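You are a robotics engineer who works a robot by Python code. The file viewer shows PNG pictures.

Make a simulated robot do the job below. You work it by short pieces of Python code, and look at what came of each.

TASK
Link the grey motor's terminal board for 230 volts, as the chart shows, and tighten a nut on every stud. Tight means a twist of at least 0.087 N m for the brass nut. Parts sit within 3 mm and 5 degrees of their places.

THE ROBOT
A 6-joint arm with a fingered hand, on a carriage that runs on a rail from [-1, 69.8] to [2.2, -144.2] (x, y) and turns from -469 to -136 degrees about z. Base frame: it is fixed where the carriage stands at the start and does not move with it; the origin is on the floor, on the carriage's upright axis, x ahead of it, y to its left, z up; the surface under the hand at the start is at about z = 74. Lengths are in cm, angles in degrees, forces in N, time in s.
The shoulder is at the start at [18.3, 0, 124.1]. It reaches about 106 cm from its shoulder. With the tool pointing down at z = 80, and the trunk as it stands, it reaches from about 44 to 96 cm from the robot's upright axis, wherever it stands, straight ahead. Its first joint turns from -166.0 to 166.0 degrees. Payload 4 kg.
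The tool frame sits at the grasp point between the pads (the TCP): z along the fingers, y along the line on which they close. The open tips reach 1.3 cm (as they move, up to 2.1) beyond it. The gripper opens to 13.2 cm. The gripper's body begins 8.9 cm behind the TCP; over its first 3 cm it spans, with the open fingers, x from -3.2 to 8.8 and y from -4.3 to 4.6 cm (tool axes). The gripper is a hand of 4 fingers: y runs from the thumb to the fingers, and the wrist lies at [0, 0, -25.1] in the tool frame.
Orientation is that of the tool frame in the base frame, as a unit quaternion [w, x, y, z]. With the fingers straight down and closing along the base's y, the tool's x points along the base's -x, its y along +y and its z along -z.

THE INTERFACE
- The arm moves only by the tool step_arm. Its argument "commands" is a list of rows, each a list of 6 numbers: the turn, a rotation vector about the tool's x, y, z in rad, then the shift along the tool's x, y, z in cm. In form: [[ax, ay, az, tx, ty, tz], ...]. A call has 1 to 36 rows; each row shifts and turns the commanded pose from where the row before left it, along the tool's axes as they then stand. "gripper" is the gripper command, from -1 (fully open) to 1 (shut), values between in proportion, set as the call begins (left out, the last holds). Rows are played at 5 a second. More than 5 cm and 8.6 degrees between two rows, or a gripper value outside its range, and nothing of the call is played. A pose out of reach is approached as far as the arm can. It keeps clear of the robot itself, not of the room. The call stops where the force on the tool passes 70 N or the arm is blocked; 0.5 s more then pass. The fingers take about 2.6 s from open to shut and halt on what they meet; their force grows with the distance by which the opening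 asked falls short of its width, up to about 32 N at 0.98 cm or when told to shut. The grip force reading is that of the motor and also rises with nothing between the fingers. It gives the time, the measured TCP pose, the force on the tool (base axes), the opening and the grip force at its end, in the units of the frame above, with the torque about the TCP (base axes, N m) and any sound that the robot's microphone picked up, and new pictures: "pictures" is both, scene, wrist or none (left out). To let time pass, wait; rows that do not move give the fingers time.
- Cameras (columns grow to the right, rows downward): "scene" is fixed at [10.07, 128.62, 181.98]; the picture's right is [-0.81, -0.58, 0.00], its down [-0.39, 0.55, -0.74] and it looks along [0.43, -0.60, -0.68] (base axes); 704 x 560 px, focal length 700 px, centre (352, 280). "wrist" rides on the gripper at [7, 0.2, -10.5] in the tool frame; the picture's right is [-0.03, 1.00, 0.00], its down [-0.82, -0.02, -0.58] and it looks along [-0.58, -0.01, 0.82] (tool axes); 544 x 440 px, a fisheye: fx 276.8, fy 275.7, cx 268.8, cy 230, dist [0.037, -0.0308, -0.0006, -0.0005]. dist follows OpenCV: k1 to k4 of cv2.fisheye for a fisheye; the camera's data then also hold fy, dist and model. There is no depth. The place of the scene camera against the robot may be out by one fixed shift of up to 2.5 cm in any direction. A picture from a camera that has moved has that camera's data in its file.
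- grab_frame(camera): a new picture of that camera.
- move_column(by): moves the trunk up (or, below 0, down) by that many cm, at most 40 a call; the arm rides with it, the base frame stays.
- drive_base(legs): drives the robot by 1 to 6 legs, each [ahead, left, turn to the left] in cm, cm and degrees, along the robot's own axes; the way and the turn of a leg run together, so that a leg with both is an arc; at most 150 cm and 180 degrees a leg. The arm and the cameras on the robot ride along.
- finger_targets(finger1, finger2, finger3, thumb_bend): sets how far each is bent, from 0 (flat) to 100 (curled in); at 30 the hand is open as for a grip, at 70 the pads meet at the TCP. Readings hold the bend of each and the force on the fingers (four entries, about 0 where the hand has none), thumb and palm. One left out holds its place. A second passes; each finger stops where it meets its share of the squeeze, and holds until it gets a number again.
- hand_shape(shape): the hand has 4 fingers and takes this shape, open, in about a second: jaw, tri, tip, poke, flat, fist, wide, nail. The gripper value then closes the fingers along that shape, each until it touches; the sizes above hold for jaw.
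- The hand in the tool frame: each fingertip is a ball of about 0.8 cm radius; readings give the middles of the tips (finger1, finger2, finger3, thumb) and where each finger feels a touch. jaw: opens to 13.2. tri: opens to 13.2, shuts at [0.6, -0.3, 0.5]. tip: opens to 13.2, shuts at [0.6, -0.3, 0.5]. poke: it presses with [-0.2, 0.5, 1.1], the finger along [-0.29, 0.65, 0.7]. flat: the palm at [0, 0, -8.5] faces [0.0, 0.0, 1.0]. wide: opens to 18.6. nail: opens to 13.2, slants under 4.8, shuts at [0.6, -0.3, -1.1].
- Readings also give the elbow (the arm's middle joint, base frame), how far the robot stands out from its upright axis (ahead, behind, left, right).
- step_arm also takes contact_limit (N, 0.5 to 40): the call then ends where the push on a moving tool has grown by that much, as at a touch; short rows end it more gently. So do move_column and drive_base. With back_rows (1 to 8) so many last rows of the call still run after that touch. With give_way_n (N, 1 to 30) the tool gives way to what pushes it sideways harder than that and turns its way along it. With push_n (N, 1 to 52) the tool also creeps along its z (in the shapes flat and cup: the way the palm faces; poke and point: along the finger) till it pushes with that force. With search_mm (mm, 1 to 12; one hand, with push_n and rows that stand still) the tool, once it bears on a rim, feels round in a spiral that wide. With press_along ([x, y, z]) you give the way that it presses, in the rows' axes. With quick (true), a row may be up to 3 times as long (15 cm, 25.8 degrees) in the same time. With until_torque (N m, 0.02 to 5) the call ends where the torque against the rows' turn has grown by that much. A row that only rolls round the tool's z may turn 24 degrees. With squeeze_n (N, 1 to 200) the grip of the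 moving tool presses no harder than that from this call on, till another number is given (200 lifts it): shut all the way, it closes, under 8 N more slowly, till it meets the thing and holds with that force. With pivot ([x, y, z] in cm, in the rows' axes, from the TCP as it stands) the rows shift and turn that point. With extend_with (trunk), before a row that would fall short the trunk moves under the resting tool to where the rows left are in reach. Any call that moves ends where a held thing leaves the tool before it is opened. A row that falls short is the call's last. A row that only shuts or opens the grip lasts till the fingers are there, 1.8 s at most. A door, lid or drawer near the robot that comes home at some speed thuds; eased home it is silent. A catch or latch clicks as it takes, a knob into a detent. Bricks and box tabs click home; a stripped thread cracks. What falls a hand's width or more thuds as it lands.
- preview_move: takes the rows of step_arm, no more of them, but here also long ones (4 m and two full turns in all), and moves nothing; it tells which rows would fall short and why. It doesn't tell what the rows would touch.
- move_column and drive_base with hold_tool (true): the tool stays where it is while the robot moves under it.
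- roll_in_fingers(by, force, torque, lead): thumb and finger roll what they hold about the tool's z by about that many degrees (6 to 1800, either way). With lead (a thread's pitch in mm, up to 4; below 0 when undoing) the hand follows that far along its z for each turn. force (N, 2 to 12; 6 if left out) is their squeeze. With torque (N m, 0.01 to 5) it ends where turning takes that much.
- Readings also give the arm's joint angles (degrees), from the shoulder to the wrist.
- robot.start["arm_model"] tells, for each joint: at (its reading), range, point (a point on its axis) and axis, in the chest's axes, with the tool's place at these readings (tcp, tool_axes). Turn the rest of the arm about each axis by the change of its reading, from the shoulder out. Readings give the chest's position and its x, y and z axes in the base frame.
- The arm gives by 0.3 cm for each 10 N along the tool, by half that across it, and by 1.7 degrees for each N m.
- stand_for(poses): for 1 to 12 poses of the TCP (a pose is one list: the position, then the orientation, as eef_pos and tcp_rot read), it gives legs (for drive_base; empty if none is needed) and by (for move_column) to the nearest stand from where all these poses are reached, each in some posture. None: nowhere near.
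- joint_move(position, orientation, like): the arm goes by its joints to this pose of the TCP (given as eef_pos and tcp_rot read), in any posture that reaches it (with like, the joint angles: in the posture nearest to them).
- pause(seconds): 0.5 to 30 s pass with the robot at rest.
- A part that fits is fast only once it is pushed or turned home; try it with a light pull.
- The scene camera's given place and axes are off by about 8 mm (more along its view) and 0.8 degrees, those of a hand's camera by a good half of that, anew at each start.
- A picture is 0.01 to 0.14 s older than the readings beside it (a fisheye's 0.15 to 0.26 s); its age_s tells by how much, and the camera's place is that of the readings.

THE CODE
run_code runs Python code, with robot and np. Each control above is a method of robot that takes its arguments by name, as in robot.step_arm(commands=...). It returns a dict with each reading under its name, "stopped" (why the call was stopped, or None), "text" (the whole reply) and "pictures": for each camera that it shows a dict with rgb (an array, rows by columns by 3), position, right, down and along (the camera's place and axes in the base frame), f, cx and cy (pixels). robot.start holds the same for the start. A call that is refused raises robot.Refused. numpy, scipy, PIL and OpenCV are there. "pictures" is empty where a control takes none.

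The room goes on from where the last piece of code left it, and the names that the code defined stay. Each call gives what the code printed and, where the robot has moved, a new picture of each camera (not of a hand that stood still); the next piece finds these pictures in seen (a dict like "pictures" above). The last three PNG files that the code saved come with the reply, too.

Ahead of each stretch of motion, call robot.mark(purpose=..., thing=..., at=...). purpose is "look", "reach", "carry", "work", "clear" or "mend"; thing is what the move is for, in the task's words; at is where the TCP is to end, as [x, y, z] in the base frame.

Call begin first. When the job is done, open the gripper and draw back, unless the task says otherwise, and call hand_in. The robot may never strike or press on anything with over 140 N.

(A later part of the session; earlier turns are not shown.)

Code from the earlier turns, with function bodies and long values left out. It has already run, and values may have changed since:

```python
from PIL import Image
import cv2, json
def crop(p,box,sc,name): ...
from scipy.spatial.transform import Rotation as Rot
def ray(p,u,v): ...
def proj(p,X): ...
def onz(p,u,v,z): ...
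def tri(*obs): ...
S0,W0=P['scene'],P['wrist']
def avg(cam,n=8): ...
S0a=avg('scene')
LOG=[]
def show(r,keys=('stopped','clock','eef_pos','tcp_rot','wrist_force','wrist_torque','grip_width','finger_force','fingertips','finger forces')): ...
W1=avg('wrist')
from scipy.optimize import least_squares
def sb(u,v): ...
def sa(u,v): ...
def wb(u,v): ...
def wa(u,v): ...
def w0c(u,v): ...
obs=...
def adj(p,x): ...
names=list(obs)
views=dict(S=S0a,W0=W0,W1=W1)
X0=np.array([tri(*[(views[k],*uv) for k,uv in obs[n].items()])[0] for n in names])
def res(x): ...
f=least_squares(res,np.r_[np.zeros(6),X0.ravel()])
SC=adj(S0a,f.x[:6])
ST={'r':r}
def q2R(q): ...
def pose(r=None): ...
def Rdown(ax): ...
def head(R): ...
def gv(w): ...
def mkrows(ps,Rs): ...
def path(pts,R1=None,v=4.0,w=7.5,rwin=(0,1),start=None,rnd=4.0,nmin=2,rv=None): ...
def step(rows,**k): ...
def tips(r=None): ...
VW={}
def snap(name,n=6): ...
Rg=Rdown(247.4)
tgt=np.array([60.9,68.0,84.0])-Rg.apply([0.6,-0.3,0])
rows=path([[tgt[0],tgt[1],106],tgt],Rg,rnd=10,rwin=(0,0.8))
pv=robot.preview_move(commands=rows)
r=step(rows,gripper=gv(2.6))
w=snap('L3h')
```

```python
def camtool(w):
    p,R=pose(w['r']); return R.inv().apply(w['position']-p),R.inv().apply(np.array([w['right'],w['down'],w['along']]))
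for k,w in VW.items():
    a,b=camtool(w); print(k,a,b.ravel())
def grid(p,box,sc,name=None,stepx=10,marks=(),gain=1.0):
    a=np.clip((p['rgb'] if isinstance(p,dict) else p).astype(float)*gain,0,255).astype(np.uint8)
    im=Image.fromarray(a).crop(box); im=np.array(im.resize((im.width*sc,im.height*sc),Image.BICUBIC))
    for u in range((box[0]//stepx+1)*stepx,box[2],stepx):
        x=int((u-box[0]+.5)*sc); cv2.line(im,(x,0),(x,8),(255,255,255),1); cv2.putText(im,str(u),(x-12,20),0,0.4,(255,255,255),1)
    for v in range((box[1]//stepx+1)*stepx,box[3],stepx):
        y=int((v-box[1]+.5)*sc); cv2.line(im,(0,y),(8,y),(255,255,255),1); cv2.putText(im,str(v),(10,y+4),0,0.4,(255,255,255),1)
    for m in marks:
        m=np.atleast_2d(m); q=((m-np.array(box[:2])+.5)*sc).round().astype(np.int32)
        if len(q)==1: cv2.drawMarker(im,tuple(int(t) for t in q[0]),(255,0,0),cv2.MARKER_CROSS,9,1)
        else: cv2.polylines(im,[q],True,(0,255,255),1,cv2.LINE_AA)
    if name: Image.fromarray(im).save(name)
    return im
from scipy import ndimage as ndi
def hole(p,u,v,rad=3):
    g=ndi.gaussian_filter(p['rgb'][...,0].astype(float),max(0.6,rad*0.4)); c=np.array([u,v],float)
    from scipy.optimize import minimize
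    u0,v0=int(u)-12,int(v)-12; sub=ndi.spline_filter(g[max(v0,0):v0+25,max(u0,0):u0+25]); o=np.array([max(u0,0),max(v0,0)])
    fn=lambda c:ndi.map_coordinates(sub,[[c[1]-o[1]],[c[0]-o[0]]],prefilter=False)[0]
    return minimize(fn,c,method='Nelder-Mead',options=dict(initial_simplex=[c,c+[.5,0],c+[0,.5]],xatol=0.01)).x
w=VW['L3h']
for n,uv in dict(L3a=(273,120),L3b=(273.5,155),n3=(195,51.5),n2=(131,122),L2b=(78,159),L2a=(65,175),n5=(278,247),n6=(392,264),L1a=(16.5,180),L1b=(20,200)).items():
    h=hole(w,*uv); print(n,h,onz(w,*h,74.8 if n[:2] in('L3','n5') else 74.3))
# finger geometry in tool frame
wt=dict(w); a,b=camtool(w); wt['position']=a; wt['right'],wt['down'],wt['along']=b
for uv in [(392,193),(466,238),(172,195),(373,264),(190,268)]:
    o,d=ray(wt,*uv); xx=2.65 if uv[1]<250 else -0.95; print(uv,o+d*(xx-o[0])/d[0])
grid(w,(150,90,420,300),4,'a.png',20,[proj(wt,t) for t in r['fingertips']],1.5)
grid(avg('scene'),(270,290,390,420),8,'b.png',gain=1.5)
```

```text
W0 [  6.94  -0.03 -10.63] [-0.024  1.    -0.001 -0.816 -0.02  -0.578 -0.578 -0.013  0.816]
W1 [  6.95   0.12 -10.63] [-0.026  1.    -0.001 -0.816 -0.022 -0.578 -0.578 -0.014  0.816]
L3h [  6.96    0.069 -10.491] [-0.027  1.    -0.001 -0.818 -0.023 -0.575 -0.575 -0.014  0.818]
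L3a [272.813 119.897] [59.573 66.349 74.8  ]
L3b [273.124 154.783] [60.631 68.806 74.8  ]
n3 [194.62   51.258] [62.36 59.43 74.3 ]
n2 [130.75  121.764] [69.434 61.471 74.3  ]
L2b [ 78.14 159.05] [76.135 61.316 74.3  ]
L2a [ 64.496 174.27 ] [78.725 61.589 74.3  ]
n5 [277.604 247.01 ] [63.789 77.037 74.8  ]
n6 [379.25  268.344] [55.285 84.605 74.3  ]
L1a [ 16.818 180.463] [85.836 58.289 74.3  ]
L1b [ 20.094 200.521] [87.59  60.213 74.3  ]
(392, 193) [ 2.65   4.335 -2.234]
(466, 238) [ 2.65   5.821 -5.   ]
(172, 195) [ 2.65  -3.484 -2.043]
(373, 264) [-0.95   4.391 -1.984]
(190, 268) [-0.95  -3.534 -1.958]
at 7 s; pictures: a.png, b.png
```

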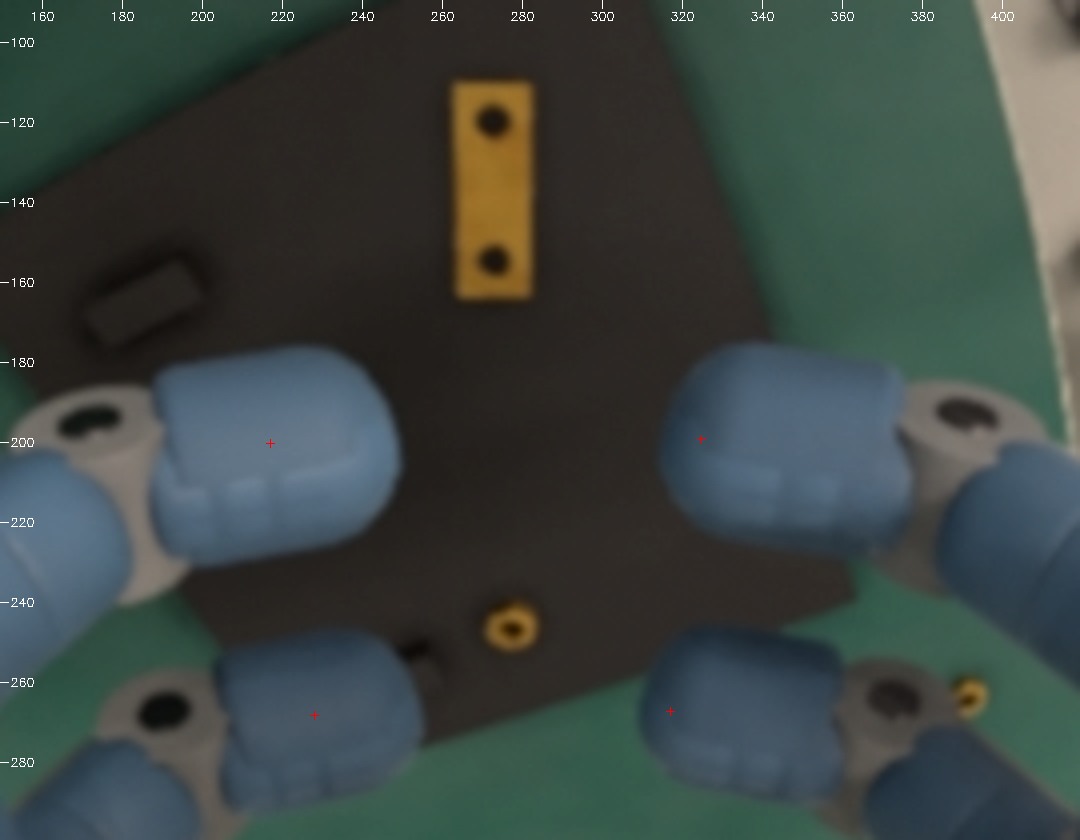

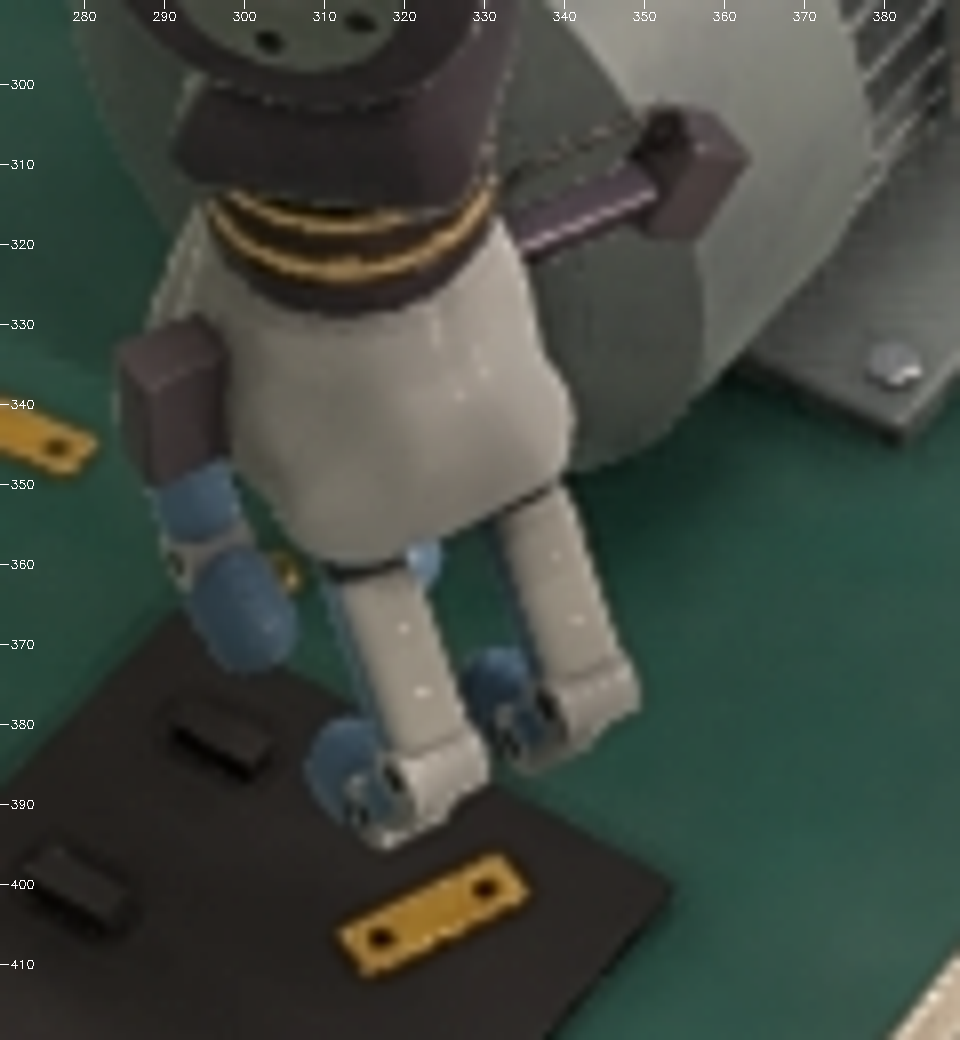

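```python
M0p=np.array([6.96,0.07,-10.56]); _m=np.array([[-0.026,1,-0.001],[-0.816,-0.022,-0.578],[-0.578,-0.014,0.816]]).T
M0R=Rot.from_matrix(_m)
def camR(w): return Rot.from_matrix(np.array([w['right'],w['down'],w['along']]).T)
def toolfromcam(w):
    R=camR(w)*M0R.inv(); return w['position']-R.apply(M0p),R
for k,w in VW.items():
    p,R=toolfromcam(w); print(k,p,R.apply([0,0,1]),head(R),'|',pose(w['r'])[0],pose(w['r'])[1].apply([0,0,1]),head(pose(w['r'])[1]))
def mk(p,R,m,base=W1):
    q={k:base[k] for k in('f','fy','cx','cy','dist','model')}
    q['position']=p+R.apply(M0p+m[:3]); Mx=(R*Rot.from_rotvec(m[3:6])*M0R).as_matrix()
    q['right'],q['down'],q['along']=Mx[:,0],Mx[:,1],Mx[:,2]; return q
w=VW['L3h']
for n,uv in dict(L3a=(273,120),L3b=(273.5,155),n3=(195,51.5),n2=(131,122),L2b=(78,159),L2a=(65,175),n5=(278,247),L1a=(16.5,180),L1b=(20,200)).items():
    obs.setdefault(n,{})['L3h']=tuple(hole(w,*uv))
for n,(u,v) in dict(L2a=(428,255),L2b=(486,280),n2=(624,357),n3=(805,404)).items(): obs[n]['S']=sb(u,v)
for n in ('L1a','L1b','L2a','L2b','L3a','L3b'): obs[n]['S']=tuple(hole(S0a,*obs[n]['S'],rad=1.5))
for n in ('L3a','L3b'): obs[n]['W1']=tuple(hole(W1,*obs[n]['W1'],rad=1.5))
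obs['m2']['L3h']=(300.5,67); obs['m3']['L3h']=(363.5,238.5)
obs['m1']=dict(S=sb(562,380),L3h=(135.5,152.5))
ZP={'L1':74.15,'L1a':74.15,'L1b':74.15,'L2a':74.15,'L2b':74.15,'n2':74.45,'n3':74.45,'n4':74.45,'n6':74.45}
DP=[]
def px(u,v): return (150+u/4-.5,90+v/4-.5)
FT=np.array(VW['L3h']['r']['fingertips'])
fobs=[([1.8,2.1-0.8,-1.09],px(661,457)),([1.8,-2.1+0.8,-1.09],px(401,459)),([-1.8,2.1-0.8,-1.07],px(640,708)),([-1.8,-2.1+0.8,-1.07],px(423,716))]
pins=[(px(967,415),px(89,422)),(px(893,699),px(164,711))]
def BA(verbose=True,sv=(0.04,0.001)):
    global MT,SC,PT,CAM,TP
    names=[n for n in obs if len(obs[n])>=2]; vn=sorted({k for n in names for k in obs[n]}-{'S'})
    T0={k:toolfromcam(VW[k]) for k in vn}
    m0=globals().get('MT',np.zeros(6))
    def cams(x):
        c={'S':adj(S0a,x[6:12])}; tp={}
        for i,k in enumerate(vn):
            d=x[14+6*i:20+6*i]; tp[k]=(T0[k][0]+d[:3],Rot.from_rotvec(d[3:])*T0[k][1]); c[k]=mk(*tp[k],x[:6])
        return c,tp
    x0=np.r_[m0,f.x[:6],0,0,np.zeros(6*len(vn))]; c,_=cams(x0); nb=len(x0)
    X0=np.array([tri(*[(c[k],*uv) for k,uv in obs[n].items()])[0] for n in names])
    def res(x,det=False):
        c,_=cams(x); X=dict(zip(names,x[nb:].reshape(-1,3))); o=[]
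        for n,p in X.items():
            for k,uv in obs[n].items():
                e=proj(c[k],p)-uv; o+=list(e/(0.7 if n[0] in 'mcd' or k=='W0' else 0.35))
                if det and np.abs(e).max()>0.9: print('  res',n,k,e)
            if n in ZP: o.append((p[2]-ZP[n]-x[12])/0.05)
        for a,b,d in DP: o.append((np.linalg.norm(X[a]-X[b])-d)/0.02)
        ct=mk(np.zeros(3),Rot.identity(),x[:6])
        for t,uv in fobs:
            e=proj(ct,np.array(t)+[0,np.sign(t[1])*x[13],0])-uv; o+=[e[0]/0.7,e[1]/2.0]
            if det: print('  tip',e)
        for a,b in pins:
            o1,d1=ray(ct,*a); o2,d2=ray(ct,*b); o2=o2*[1,-1,1]; d2=d2*[1,-1,1]
            xx=2.65 if a[1]<230 else -0.95
            e=(o1+d1*(xx-o1[0])/d1[0])-(o2+d2*(xx-o2[0])/d2[0]); o+=[e[1]/0.08,e[2]/0.15]
            if det: print('  pin',e)
        dv=x[14:nb].reshape(-1,6)
        return np.r_[o,x[:3]/0.4,x[3:6]/0.008,x[6:9]/2,x[9:12]/0.014,x[12]/0.5,x[13]/0.2,(dv[:,:3]/sv[0]).ravel(),(dv[:,3:]/sv[1]).ravel()]
    g=least_squares(res,np.r_[x0,X0.ravel()],loss='soft_l1',f_scale=1.5); x=g.x
    MT=x[:6]; CAM,TP=cams(x); SC=CAM['S']; PT=dict(zip(names,x[nb:].reshape(-1,3)))
    if verbose:
        res(x,True); cov=np.linalg.inv(g.jac.T@g.jac)
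        print('mount',MT[:3],np.degrees(MT[3:]),'sd',np.sqrt(np.diag(cov))[:3],'scene',x[6:12],'dz',x[12:14],'rms',np.sqrt(np.mean(g.fun**2)))
        for i,k in enumerate(vn): print(k,x[14+6*i:17+6*i],np.degrees(x[17+6*i:20+6*i]),'vs eef',TP[k][0]-pose(VW[k]['r'])[0])
        for n,p in PT.items(): print(n,p,end='; ')
BA()
```

```text
W0 [ 70.489  -0.521 117.399] [-0.  0. -1.] 180.12947267874452 | [ 70.47  -0.44 117.33] [ 0.  0. -1.] 180.0
W1 [ 69.771  47.756 117.401] [ 0. -0. -1.] 179.99421049448165 | [ 69.76  47.71 117.33] [ 0.  0. -1.] 180.0
L3h [60.801 68.62  83.924] [ 0.001  0.    -1.   ] 247.36298295183963 | [60.81 68.66 84.02] [ 0.002  0.004 -1.   ] 247.4119837310101
  res m3 W1 [-0.913  0.016]
  res c2 S [-0.029 -1.684]
  tip [-0.021 -0.397]
  tip [ 0.137 -0.044]
  tip [-0.301  0.844]
  tip [-0.515 -0.365]
  pin [ 0.    -0.066 -0.09 ]
  pin [ 0.    -0.031  0.023]
mount [ 0.508 -0.386 -0.261] [ 0.653 -0.339 -0.096] sd [0.135 0.028 0.159] scene [-1.059  1.487 -0.922  0.007  0.    -0.004] dz [-0.619  0.023] rms 0.4316476833100185
L3h [0.005 0.002 0.016] [ 0.008  0.011 -0.015] vs eef [-0.004 -0.038 -0.08 ]
W0 [ 0.003 -0.006 -0.006] [-0.017 -0.001 -0.011] vs eef [ 0.022 -0.087  0.063]
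W1 [-0.008  0.004 -0.006] [ 0.    -0.001  0.028] vs eef [0.004 0.049 0.065]
L1a [88.198 57.439 73.533]; L1b [90.085 59.535 73.544]; L1 [89.103 58.471 73.529]; L3a [60.073 65.974 74.095]; L3b [61.182 68.557 74.125]; n4 [77.564 79.23  73.821]; n5 [64.417 77.06  74.381]; n6 [54.051 85.082 73.816]; m2 [56.661 63.098 73.761]; m3 [56.421 80.058 73.727]; m4 [71.28  80.407 73.987]; tV2 [71.845 37.804 97.102]; tW1 [68.966 37.837 97.188]; tU2 [71.764 40.641 97.124]; tV1 [68.947 40.609 97.148]; tW2 [71.7   43.508 97.115]; tU1 [68.904 43.479 97.118]; c1 [63.992 33.42  96.555]; c2 [76.829 33.687 96.751]; c3 [76.898 47.907 96.398]; c4 [63.792 47.774 96.433]; dr [78.09   8.969 74.76 ]; n3 [62.964 58.729 73.844]; n2 [70.373 60.863 73.831]; L2b [77.736 60.695 73.527]; L2a [80.54  60.985 73.526]; m1 [71.535 63.306 73.918];
at 7 s; pictures: none, as the robot has not moved
```

```python
def cur():
    # best estimate of the tool pose: from the last wrist picture's data
    w=robot.grab_frame(camera='wrist')['pictures']['wrist']; return toolfromcam(w)
def cam(w): return mk(*toolfromcam(w),MT)
def camw(w): q=cam(w); q['rgb']=w['rgb']; return q
c=(PT['L3a']+PT['L3b'])/2; d=PT['L3a']-PT['L3b']; ax=np.degrees(np.arctan2(d[1],d[0]))%360
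Rg=Rdown(ax); tgt=np.r_[c[:2],74.6]-Rg.apply([1.8,0,0])
robot.mark(purpose='reach',thing='link',at=tgt.tolist())
r=step(path([tgt+[0,0,3],tgt],Rg,v=2.5,start=cur(),rwin=(0,.7))); show(r); print(tgt,ax,cur()[0])
w=snap('L3g')
grid(w,(180,110,400,300),5,'a.png',20,[proj(cam(w),PT[k]) for k in('L3a','L3b')],1.5)
```

```text
stopped: None | clock: 8.7 | eef_pos: [61.31, 68.93, 74.78] | tcp_rot: [0.001, -0.551, 0.835, 0.001] | wrist_force: [0.6, 0.4, 0.7] | wrist_torque: [0.0, -0.02, -0.01] | grip_width: 2.63 | finger_force: 0.1 | fingertips: [[1.78, 2.12, -1.1], [-1.82, 2.08, -1.11], [-1.86, -2.08, -1.0], [1.83, -2.09, -1.08]] | finger forces: [0.0, 0.1, 0.1, 0.0, 0.0, 0.1]
[61.338 68.919 74.6  ] 246.75539444400545 [61.099 68.827 74.6  ]
at 9 s; pictures: scene, wrist, a.png
```

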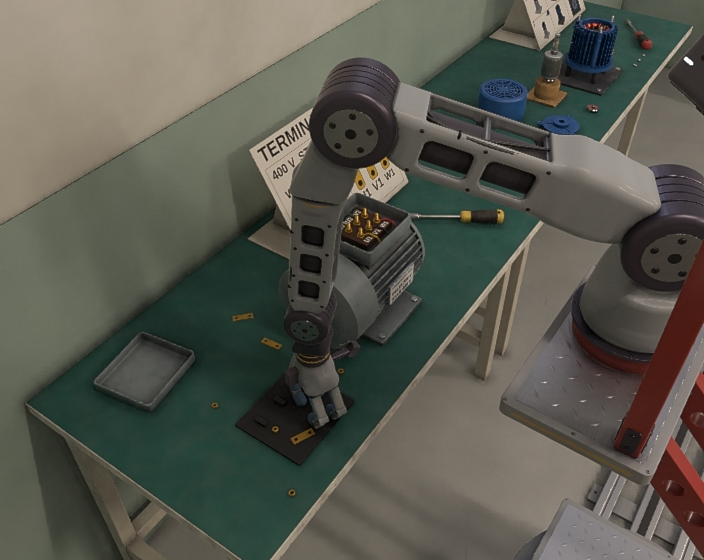

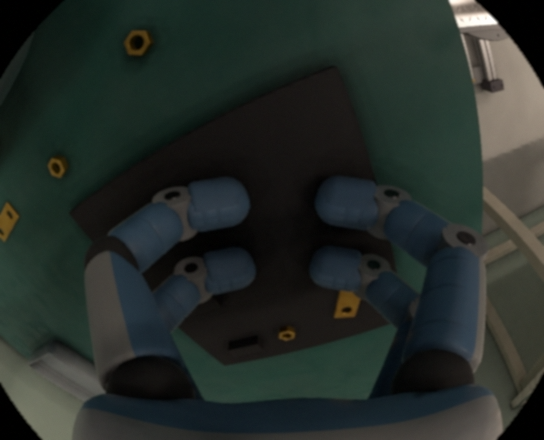

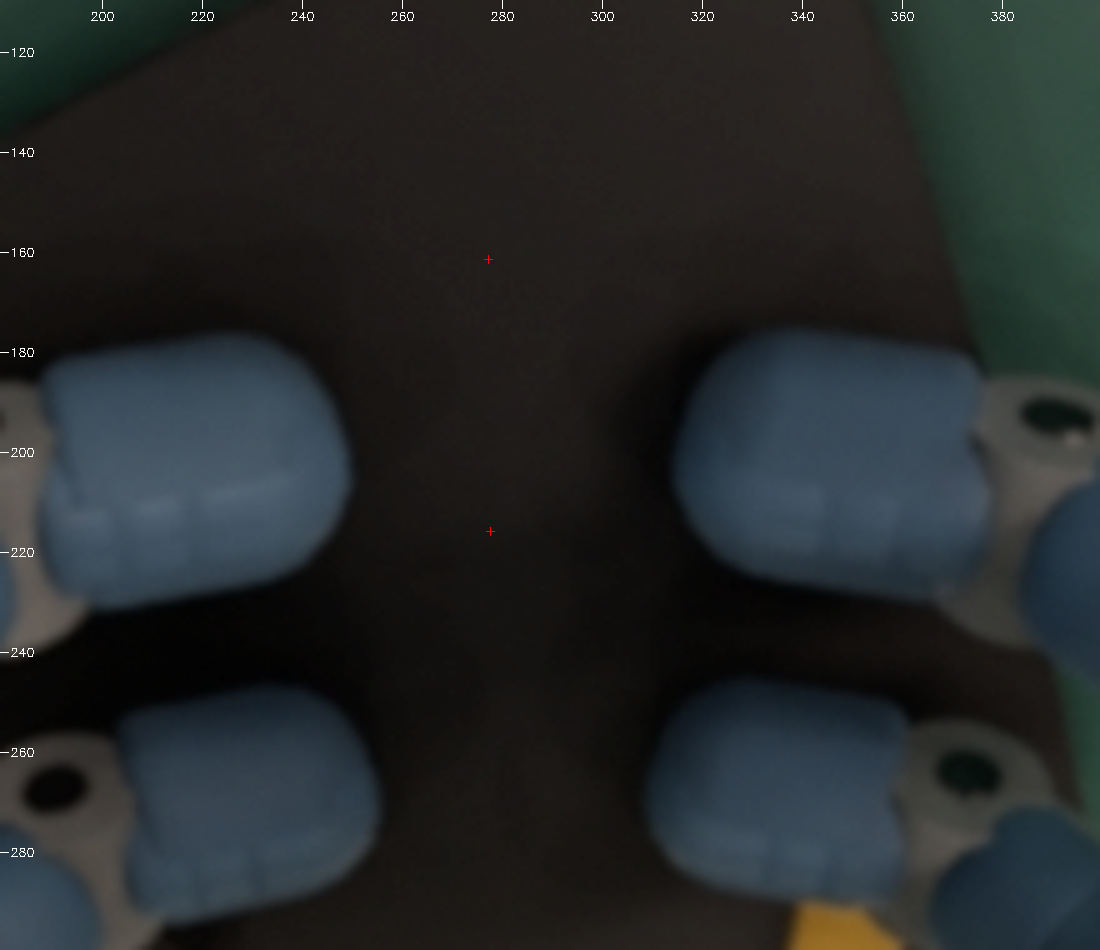

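```python
print(r['text'])
S2=avg('scene')
crop(S2,(180,290,380,510),5,'a.png')
grid(w,(240,270,420,380),6,'b.png',20,gain=1.6)
for n,uv in dict(n3=(137,42.5),n2=(57,167),n5=(287,334),L3b=(347,310)).items():
    h=hole(w,*uv); print(n,h,onz(cam(w),*h,PT[n][2]),PT[n])
for uv in [(297,440.5),(309,433.5)]:
    h=hole(S2,*uv,rad=1.5); print(h,onz(SC,*h,74.11))
```

```text
clock: 8.7
eef_pos: [61.31, 68.93, 74.78]
tcp_rot: [0.001, -0.551, 0.835, 0.001]
wrist_force: [0.6, 0.4, 0.7]
wrist_torque: [0.0, -0.02, -0.01]
grip_width: 2.63
finger_force: 0.1
shape: nail
bend: [68.0, 68.0, 68.0, 51.0]
finger forces: [0.0, 0.1, 0.1, 0.0, 0.0, 0.1]
fingertips: [[1.78, 2.12, -1.1], [-1.82, 2.08, -1.11], [-1.86, -2.08, -1.0], [1.83, -2.09, -1.08]]
joint angles: [-25.3, 67.3, 0.0, 107.0, 1.1, 5.6, -132.6]
elbow: [54.41, 65.33, 136.76]
joints allow a turn about the tool's z of: [310.0, -40.0]
trunk travel left (down, up): [-55.5, 7.3]
robot x, y, heading: [-0.9, 47.99, -0.2]
stands out: [69.8, 30.0, 44.8, 215.5]
chest position: [17.63, 48.18, 124.07]
chest axes: [[1.0, 0.0, 0.0], [0.0, 1.0, 0.0], [0.0, 0.0, 1.0]]
n3 [138.115  41.498] [62.934 58.484 73.844] [62.964 58.729 73.844]
n2 [ 55.833 166.983] [70.878 60.734 73.831] [70.373 60.863 73.831]
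n5 [287.108 335.269] [64.546 78.105 74.381] [64.417 77.06  74.381]
L3b [346.729 309.348] [59.881 77.317 74.125] [61.182 68.557 74.125]
[295.554 438.949] [60.075 76.47  74.11 ]
[309.354 432.018] [58.955 73.852 74.11 ]
at 9 s; pictures: a.png, b.png
```

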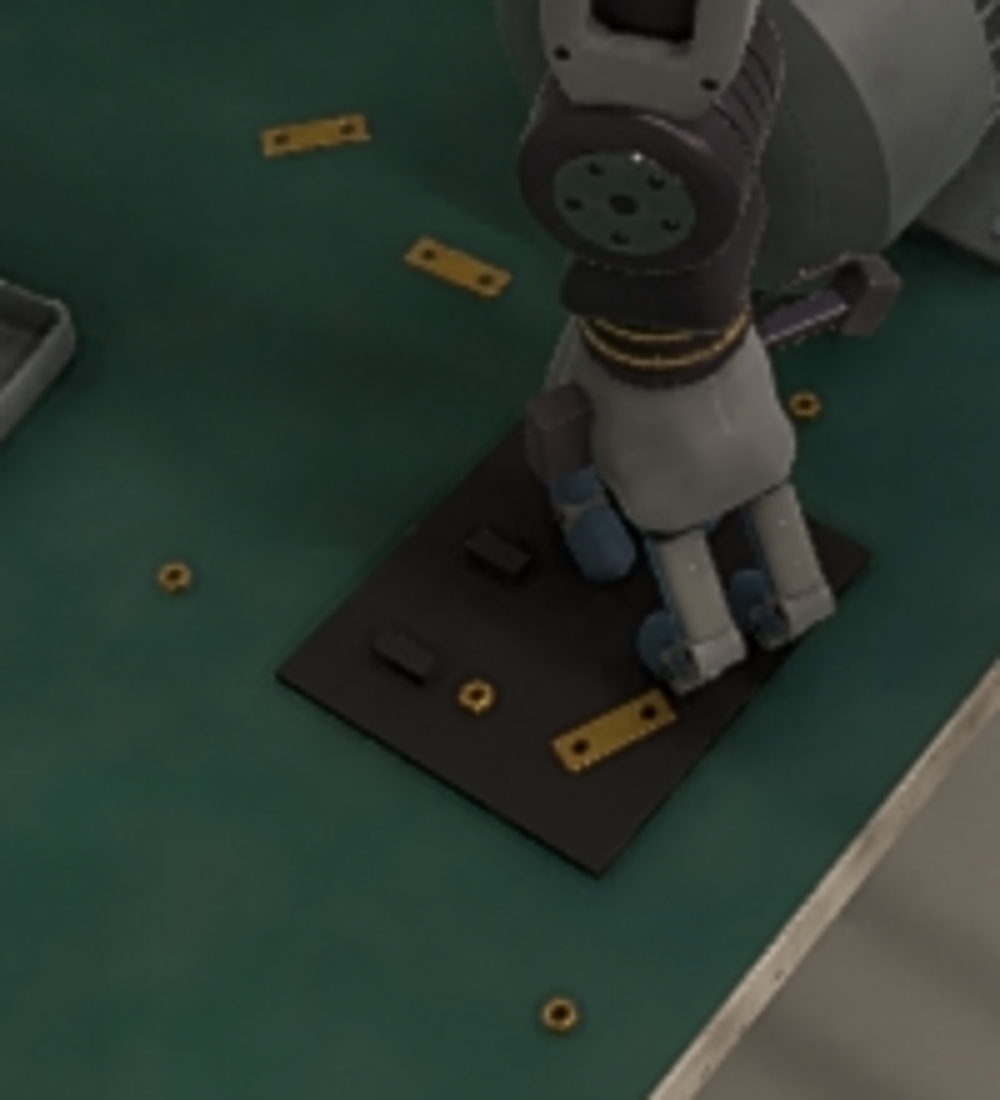

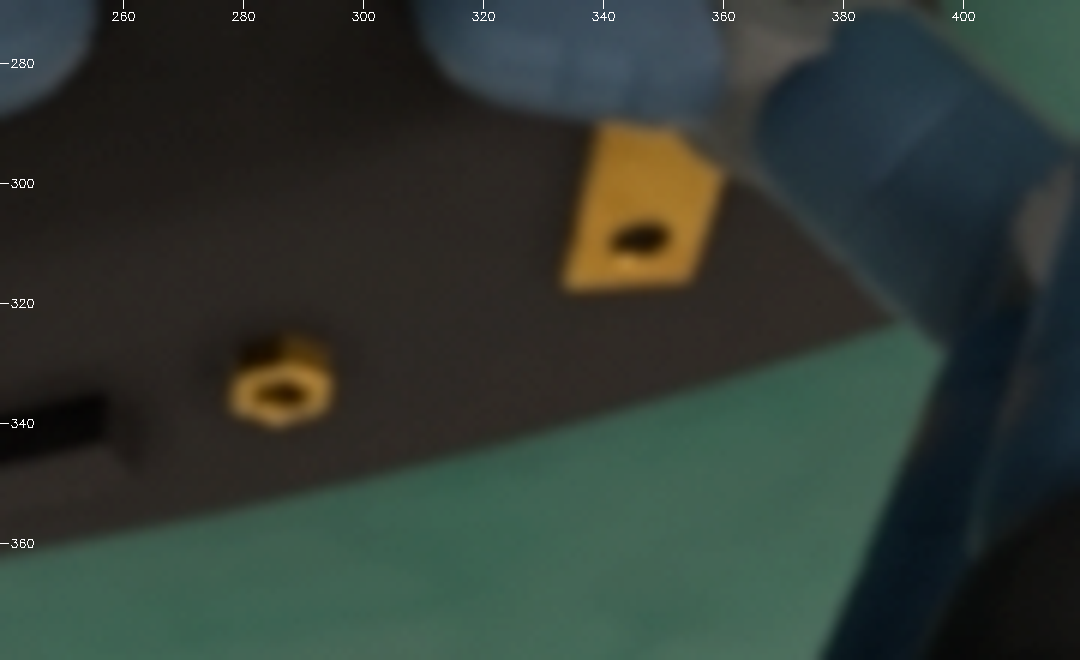

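```python
def toolest(w):
    p1,R1=toolfromcam(w); p2,R2=pose(w['r'])
    return 0.25*p1+0.75*p2, R1*Rot.from_rotvec(0.4*(R1.inv()*R2).as_rotvec())
_tfc=toolfromcam
def toolfromcam(w):
    R1=camR(w)*M0R.inv(); p1=w['position']-R1.apply(M0p); p2,R2=pose(w.get('r'))
    return 0.25*p1+0.75*p2, R1*Rot.from_rotvec(0.4*(R1.inv()*R2).as_rotvec())
w=VW['L3g']
obs['n3']['L3g']=(137.5,42); obs['n2']['L3g']=tuple(hole(w,57,167)); obs['n5']['L3g']=tuple(hole(w,287,335))
obs['K3b']=dict(L3g=tuple(hole(w,347,310)),S=tuple(hole(S2,297,440.5,rad=1.5)))
obs['m1']['L3g']=(69.5,212.5); obs['m2']['L3g']=(334,66); obs['m4']['L3g']=(225,364)
DP=[('L1a','L1b',2.8),('L2a','L2b',2.8),('L3a','L3b',2.8)]
BA(sv=(0.05,0.002))
print(); print(np.linalg.norm(PT['tV2']-PT['tW2'])/2)
grid(w,(20,10,180,240),4,'a.png',20,[proj(CAM['L3g'],PT[k]) for k in('n2','n3','m1')],1.8)
```

```text
res c2 S [-0.144 -1.447]
  tip [-0.009 -0.339]
  tip [0.147 0.115]
  tip [-0.382  1.019]
  tip [-0.611 -0.041]
  pin [ 0.    -0.067 -0.115]
  pin [ 0.    -0.029 -0.01 ]
mount [ 0.486 -0.448 -0.259] [ 0.339 -0.222 -0.175] sd [0.13  0.033 0.16 ] scene [-0.566  0.49  -1.687  0.007 -0.001 -0.003] dz [0.082 0.022] rms 0.7965986708297718
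L3g [ 0.019  0.006 -0.144] [-0.001  0.038 -0.005] vs eef [-0.034 -0.02  -0.189]
L3h [-0.017 -0.014  0.489] [ 0.002 -0.033 -0.046] vs eef [-0.019 -0.024  0.465]
W0 [-0.001  0.003 -0.001] [0.003 0.009 0.004] vs eef [ 0.004 -0.018  0.016]
W1 [-0.001  0.005 -0.007] [-0.008 -0.024  0.052] vs eef [0.002 0.016 0.011]
L1a [87.732 57.552 74.231]; L1b [89.611 59.626 74.233]; L1 [88.659 58.556 74.223]; L3a [59.993 65.959 74.8  ]; L3b [61.093 68.53  74.821]; n4 [77.249 79.058 74.531]; n5 [64.243 76.915 75.188]; n6 [54.025 84.829 74.535]; m2 [56.616 63.114 74.447]; m3 [56.357 79.887 74.511]; m4 [71.11  80.17  74.581]; tV2 [71.733 37.985 97.29 ]; tW1 [68.882 38.014 97.377]; tU2 [71.646 40.797 97.33 ]; tV1 [68.857 40.76  97.355]; tW2 [71.577 43.636 97.337]; tU1 [68.811 43.601 97.331]; c1 [63.952 33.617 96.706]; c2 [76.708 33.889 96.862]; c3 [76.706 48.002 96.647]; c4 [63.744 47.849 96.664]; dr [78.015  9.315 74.634]; n3 [62.861 58.788 74.54 ]; n2 [70.185 60.908 74.541]; L2b [77.426 60.759 74.236]; L2a [80.21  61.046 74.222]; m1 [71.282 63.329 74.714]; K3b [59.949 76.353 74.876]; 
2.826759383034932
at 9 s; pictures: a.png
```

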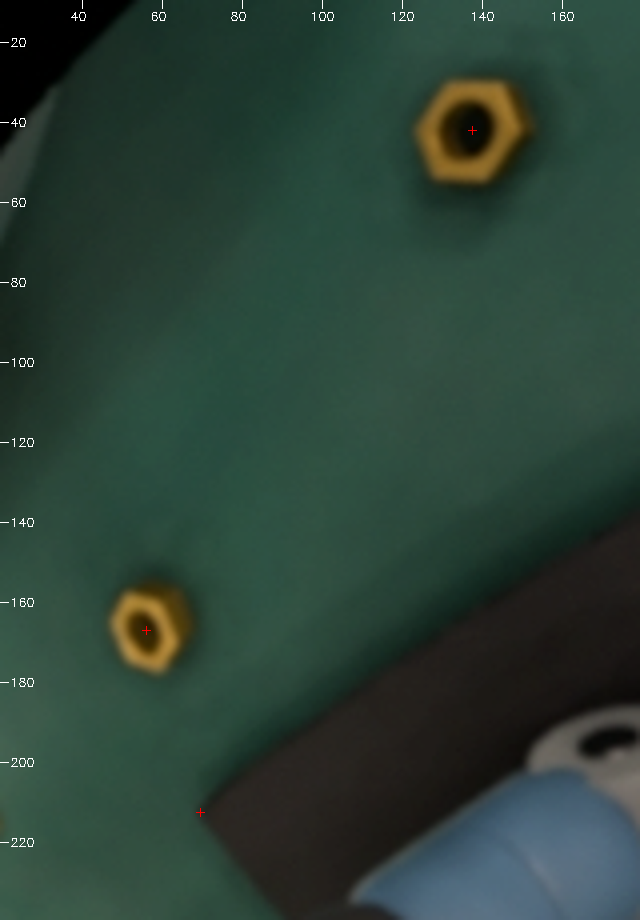

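```python
g=robot.grab_frame(camera='wrist'); print({k:v for k,v in g.items() if k!='pictures'})
wn=avg('wrist')
for nm,p in (('step',r['pictures']['wrist']),('snap',VW['L3g']),('seen',seen['wrist']),('now',wn)):
    print(nm,p['age_s'],p['position'],hole(p,57,167),hole(p,287,335),hole(p,347,310))
p=LOG[0]['pictures']['wrist']
for nm,p in (('step',p),('snap',VW['L3h'])): print(nm,p['age_s'],p['position'],hole(p,273,120),hole(p,273,155),hole(p,195,51))
```

```text
{'stopped': None, 'text': 'taken', 'taken': ''}
Traceback (most recent call last):
  File "code12", line 4, in <module>
    for nm,p in (('step',r['pictures']['wrist']),('snap',VW['L3g']),('seen',seen['wrist']),('now',wn)):
                         ~~~~~~~~~~~~~^^^^^^^^^
KeyError: 'wrist'
at 9 s; pictures: none, as the robot has not moved
```

```python
for nm,p in (('snap',VW['L3g']),('seen',seen.get('wrist')),('now',wn)):
    if p: print(nm,p['age_s'],p['position'],hole(p,57,167),hole(p,287,335),hole(p,347,310))
for i in range(3):
    p=robot.grab_frame(camera='wrist')['pictures']['wrist']; print(p['age_s'],p['position'],hole(p,57,167),hole(p,287,335),hole(p,347,310))
```

```text
snap 0.224 [58.28 62.43 85.14] [ 55.833 166.983] [287.109 335.273] [346.729 309.348]
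seen 0.224 [58.28 62.43 85.14] [ 55.839 166.91 ] [287.158 335.299] [346.781 309.346]
now 0.224 [58.28 62.43 85.14] [ 55.807 166.93 ] [287.131 335.273] [346.732 309.337]
0.224 [58.28 62.43 85.14] [ 55.87  167.087] [287.173 335.289] [346.735 309.354]
0.224 [58.28 62.43 85.14] [ 55.816 166.896] [287.16  335.295] [346.737 309.338]
0.224 [58.28 62.43 85.14] [ 55.795 166.896] [287.151 335.277] [346.758 309.328]
at 9 s; pictures: none, as the robot has not moved
```

```python
Z=[[0.0]*6]
def cur():
    w=robot.grab_frame(camera='wrist')['pictures']['wrist']; w['r']=ST['r']; return toolfromcam(w)
PIN=np.array([1.8,0,-0.3])
def Rt(ax,tilt=0): return Rdown(ax)*Rot.from_rotvec([0,-np.radians(tilt),0])
Rg=Rt(246.8,5); pin=np.array([59.40,75.06,75.2]); tgt=pin-Rg.apply(PIN)
p0=cur()[0]
robot.mark(purpose='mend',thing='link',at=tgt.tolist())
r=step(path([p0+[0,0,2],tgt+[0,0,2],tgt],Rg,v=2.5,start=cur(),rnd=1.5)+Z*2,gripper=gv(2.5)); show(r); print(tgt,cur()[0])
w=snap('K3g')
hs=[hole(w,*proj(cam(w),PT['K3b']-np.array([1.103,2.574,0])*k)) for k in (0,1)]
for h in hs: print(h,onz(cam(w),*h,74.85))
grid(w,(160,110,400,320),4,'a.png',20,hs,1.5)
```

```text
stopped: None | clock: 10.5 | eef_pos: [60.36, 76.9, 74.95] | tcp_rot: [0.034, -0.55, 0.834, 0.021] | wrist_force: [1.0, -0.3, -0.5] | wrist_torque: [0.01, 0.01, 0.03] | grip_width: 2.65 | finger_force: 0.1 | fingertips: [[1.78, 2.12, -1.1], [-1.82, 2.08, -1.11], [-1.86, -2.08, -1.0], [1.81, -1.95, -1.12]] | finger forces: [0.0, 0.0, 0.0, 0.0, 0.0, 0.0]
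[60.117 76.732 75.058] [60.328 76.886 74.957]
[283.102 213.82 ] [60.026 76.379 74.85 ]
[285.784 160.602] [58.868 73.906 74.85 ]
at 11 s; pictures: scene, wrist, a.png
```

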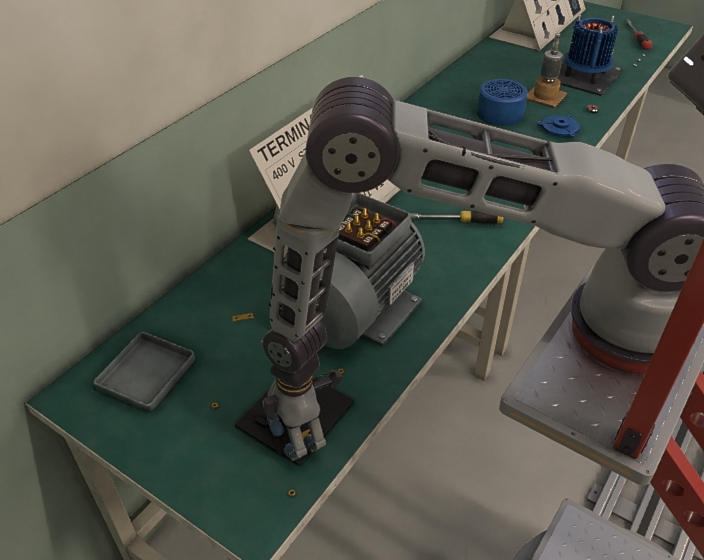

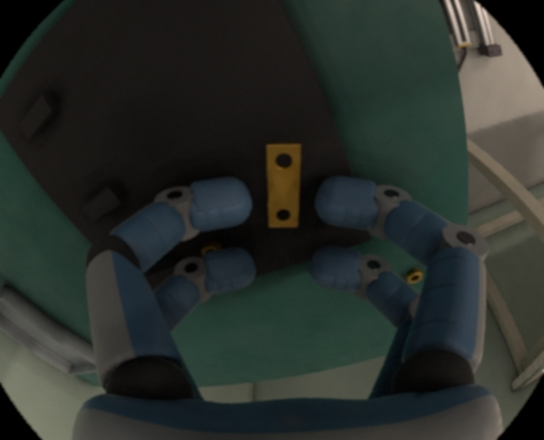

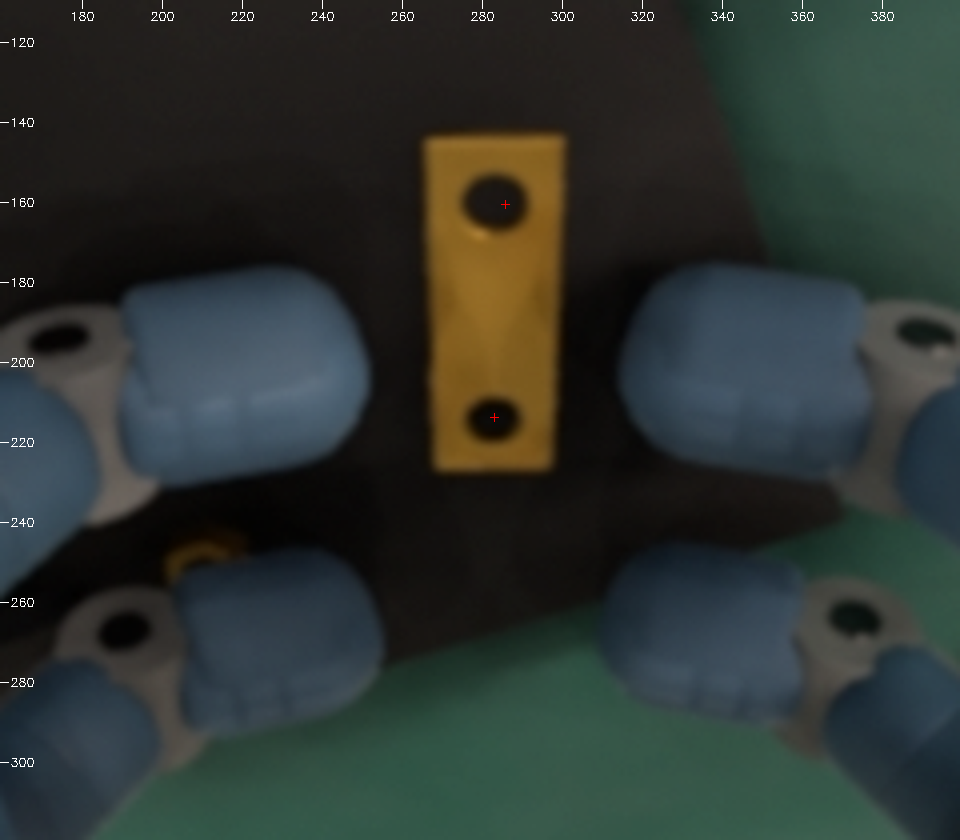

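```python
robot.mark(purpose='reach',thing='link',at=(pose()[0]-[0,0,0.5]).tolist())
r=step(Z*4,push_n=3); show(r); print(r['text'].split('clock')[0])
w=snap('K3p',3); a=grid(w,(200,120,370,290),4,None,20,(),1.5)
r=step(Z*4,gripper=1,squeeze_n=5,push_n=3); print(r['text'])
w=snap('K3c',3); b=grid(w,(200,120,370,290),4,None,20,(),1.5)
Image.fromarray(np.hstack([a,b])).save('a.png')
```

```text
stopped: None | clock: 11.6 | eef_pos: [60.32, 76.9, 74.66] | tcp_rot: [0.033, -0.55, 0.834, 0.02] | wrist_force: [0.2, 0.0, 0.1] | wrist_torque: [0.0, 0.02, 0.0] | grip_width: 2.65 | finger_force: 0.1 | fingertips: [[1.78, 2.12, -1.1], [-1.82, 2.08, -1.11], [-1.86, -2.08, -1.0], [1.81, -1.95, -1.12]] | finger forces: [0.0, 0.1, 0.0, 0.0, 0.0, 0.0]

clock: 13.7
eef_pos: [60.16, 76.87, 74.56]
tcp_rot: [0.033, -0.55, 0.834, 0.02]
wrist_force: [0.3, 0.7, 3.5]
mean force: [0.45, 0.17, 1.72]
wrist_torque: [-0.09, 0.04, 0.03]
grip_width: 0.0
finger_force: 5.1
shape: nail
bend: [76.0, 75.0, 75.0, 86.0]
finger forces: [0.0, 0.1, 0.1, 0.0, 0.0, 0.0]
fingertips: [[1.77, 0.5, -1.17], [-1.78, 0.62, -1.09], [-1.75, -0.61, -1.14], [1.76, -0.67, -1.02]]
joint angles: [-32.8, 67.9, 0.0, 104.5, 32.4, 4.6, -156.3]
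elbow: [51.85, 70.11, 136.3]
joints allow a turn about the tool's z of: [340.0, -20.0]
trunk travel left (down, up): [-55.5, 7.3]
robot x, y, heading: [-0.9, 47.99, -0.2]
stands out: [67.5, 30.0, 44.8, 215.5]
chest position: [17.62, 48.18, 124.07]
chest axes: [[1.0, 0.0, 0.0001], [0.0, 1.0, 0.0], [-0.0001, 0.0, 1.0]]
at 14 s; pictures: scene, wrist, a.png
```

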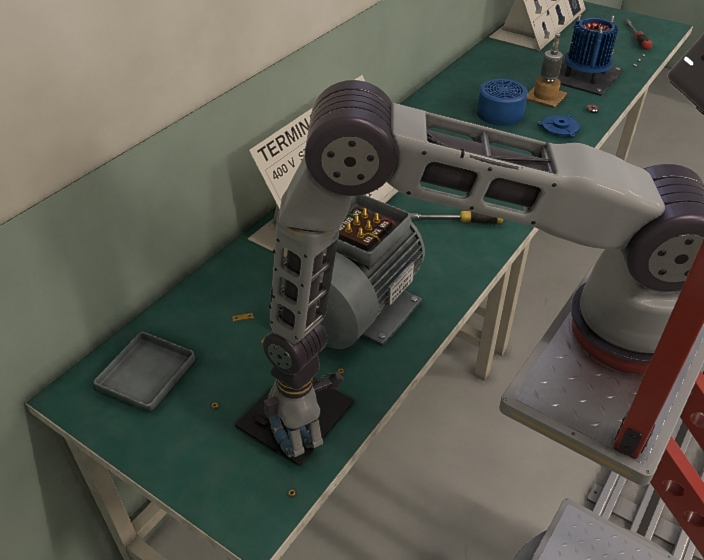

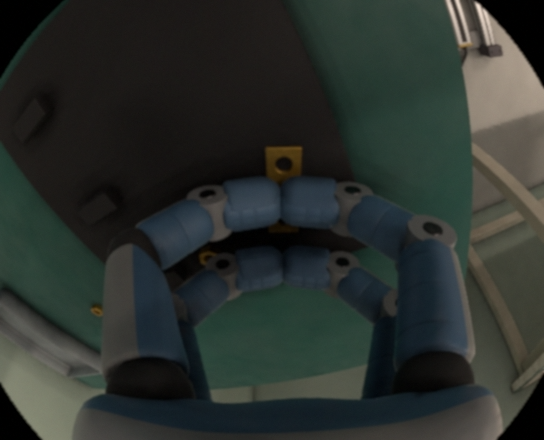

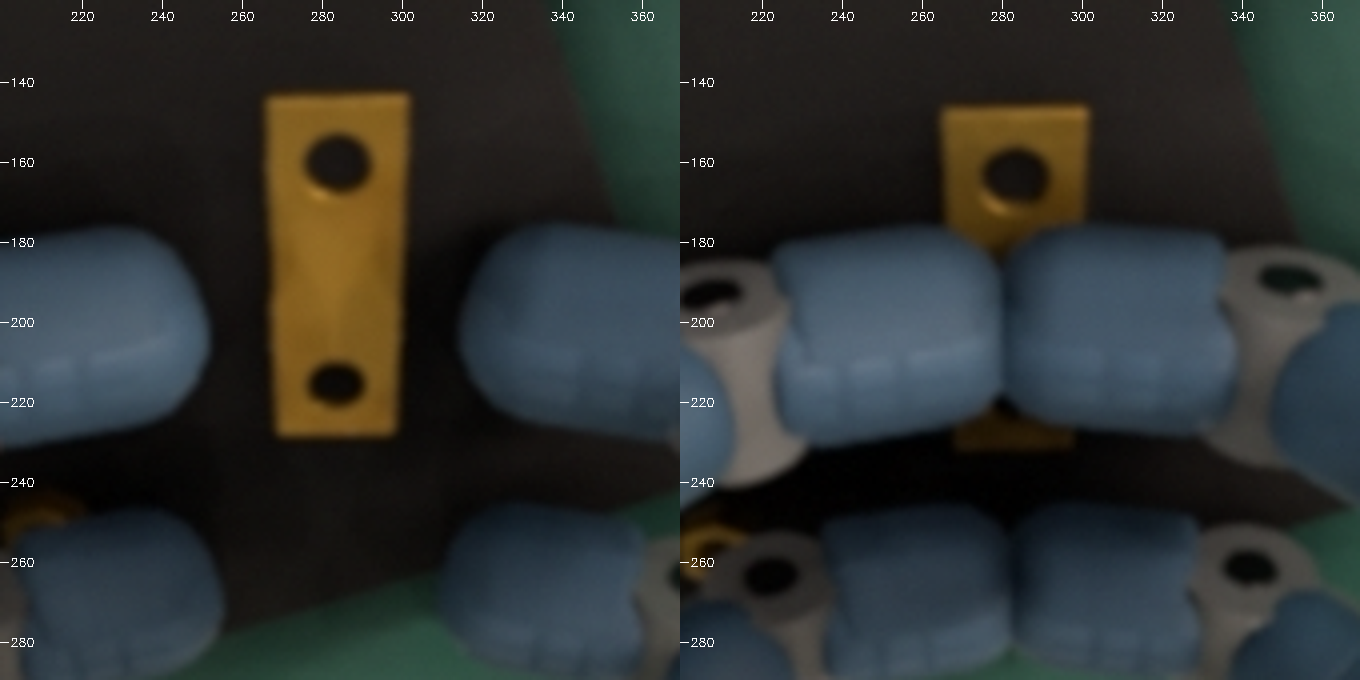

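```python
robot.mark(purpose='mend',thing='link',at=[60.2,76.9,74.3])
r=step([[0,0,0,0,0,-0.3]]+Z*2,gripper=gv(2.5)); show(r)
def press(n=3,k=8):
    for i in range(4):
        r=step(Z*(k if i==0 else 4),push_n=n)
        print('press',r['eef_pos'],r['wrist_force'],r.get('mean force'),r['clock'])
        if r['wrist_force'][2]>n*0.6: return True
    return False
ok=press(); print(ST['r']['text'])
w=snap('K3p2',3); grid(w,(180,120,390,290),5,'a.png',20,(),1.5)
```

```text
stopped: None | clock: 14.7 | eef_pos: [60.24, 76.98, 74.73] | tcp_rot: [0.034, -0.55, 0.834, 0.021] | wrist_force: [-0.4, 0.2, 0.5] | wrist_torque: [0.02, 0.01, 0.0] | grip_width: 2.28 | finger_force: 0.0 | fingertips: [[1.79, 2.1, -1.08], [-1.84, 1.97, -1.04], [-1.83, -1.94, -1.0], [1.76, -2.12, -1.1]] | finger forces: [0.0, 0.0, 0.1, 0.0, 0.0, 0.0]
press [60.32, 76.93, 74.5] [-0.6, -0.4, 3.6] [-0.04, -0.07, 1.91] 16.4
clock: 16.4
eef_pos: [60.32, 76.93, 74.5]
tcp_rot: [0.033, -0.55, 0.834, 0.02]
wrist_force: [-0.6, -0.4, 3.6]
mean force: [-0.04, -0.07, 1.91]
wrist_torque: [-0.07, 0.05, 0.03]
grip_width: 2.33
finger_force: 0.0
shape: nail
bend: [68.0, 68.0, 68.0, 52.0]
finger forces: [1.9, 0.0, 0.1, 0.0, 1.9, 0.0]
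fingertips: [[1.78, 2.01, -1.1], [-1.84, 1.97, -1.04], [-1.83, -1.94, -1.0], [1.87, -1.97, -1.15]]
touch: [[2.39, 1.52, -0.23], -, -, [2.34, -1.43, -0.31]]
joint angles: [-32.7, 68.1, 0.0, 104.3, 32.2, 4.6, -156.1]
elbow: [51.85, 70.1, 136.14]
joints allow a turn about the tool's z of: [340.0, -20.0]
trunk travel left (down, up): [-55.5, 7.3]
robot x, y, heading: [-0.9, 47.99, -0.2]
stands out: [68.5, 30.0, 44.8, 215.5]
chest position: [17.62, 48.18, 124.07]
chest axes: [[1.0, 0.0, 0.0001], [0.0, 1.0, 0.0], [-0.0001, 0.0, 1.0]]
at 16 s; pictures: scene, wrist, a.png
```

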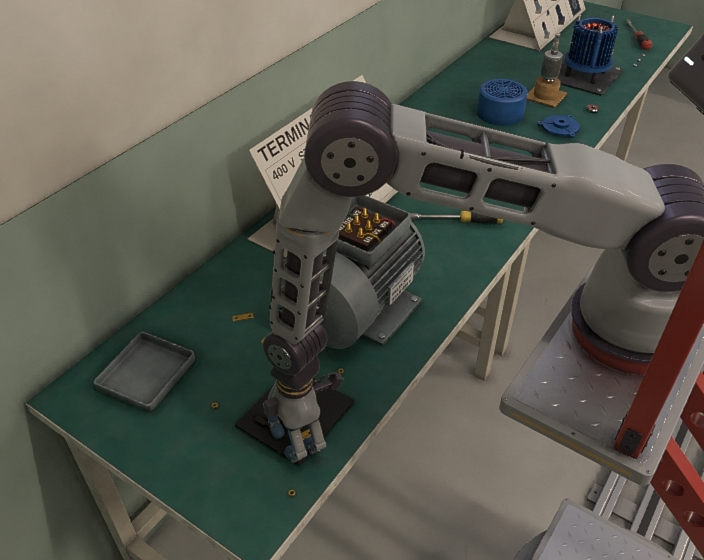

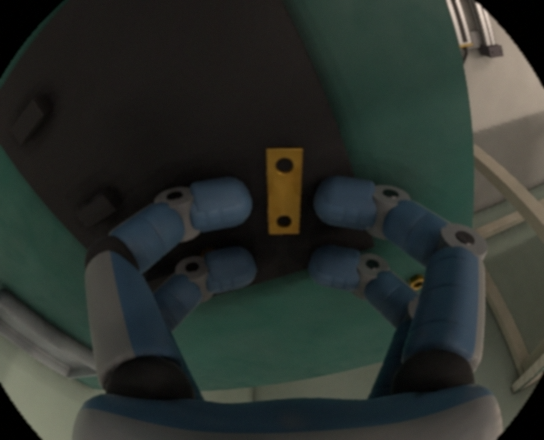

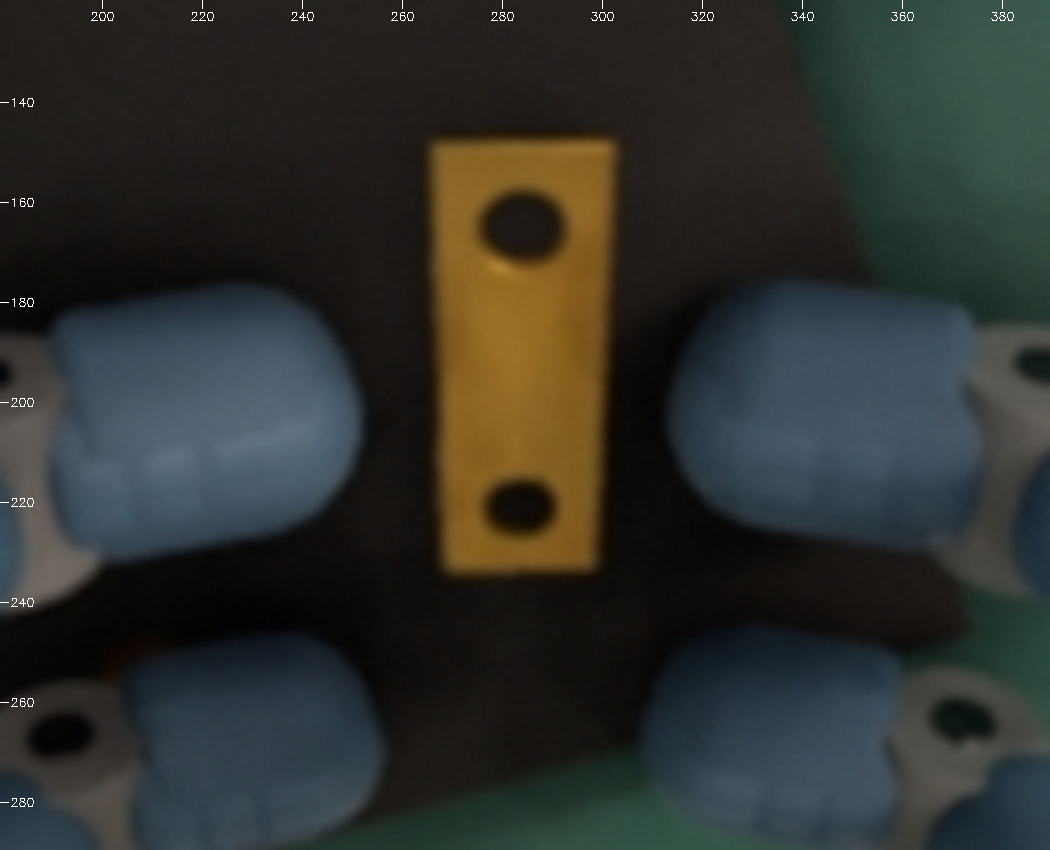

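```python
robot.mark(purpose='reach',thing='link',at=pose()[0].tolist())
r=step(Z*2,gripper=1,squeeze_n=5,push_n=3); print(r['text'])
w=snap('K3c2',3); grid(w,(180,120,390,290),5,'a.png',20,(),1.5)
```

```text
clock: 17.3
eef_pos: [60.34, 76.94, 74.54]
tcp_rot: [0.033, -0.55, 0.834, 0.02]
wrist_force: [-1.4, -1.4, 4.1]
mean force: [-0.01, -0.25, 3.33]
wrist_torque: [-0.09, 0.04, 0.0]
grip_width: 0.83
finger_force: 0.0
shape: nail
bend: [73.0, 73.0, 73.0, 58.0]
finger forces: [3.4, 0.0, 0.1, 0.0, 3.9, 0.0]
fingertips: [[1.79, 1.17, -1.09], [-1.75, 0.92, -1.1], [-1.83, -1.01, -1.09], [1.82, -1.22, -1.12]]
touch: [[2.1, 0.72, -0.29], -, -, [2.03, -0.76, -0.24]]
joint angles: [-32.7, 68.0, 0.0, 104.3, 32.1, 4.6, -156.1]
elbow: [51.92, 70.22, 136.26]
joints allow a turn about the tool's z of: [340.0, -20.0]
trunk travel left (down, up): [-55.5, 7.3]
robot x, y, heading: [-0.9, 47.99, -0.2]
stands out: [67.9, 30.0, 44.8, 215.5]
chest position: [17.62, 48.18, 124.07]
chest axes: [[1.0, 0.0, 0.0001], [0.0, 1.0, 0.0001], [-0.0001, -0.0001, 1.0]]
at 17 s; pictures: scene, wrist, a.png
```

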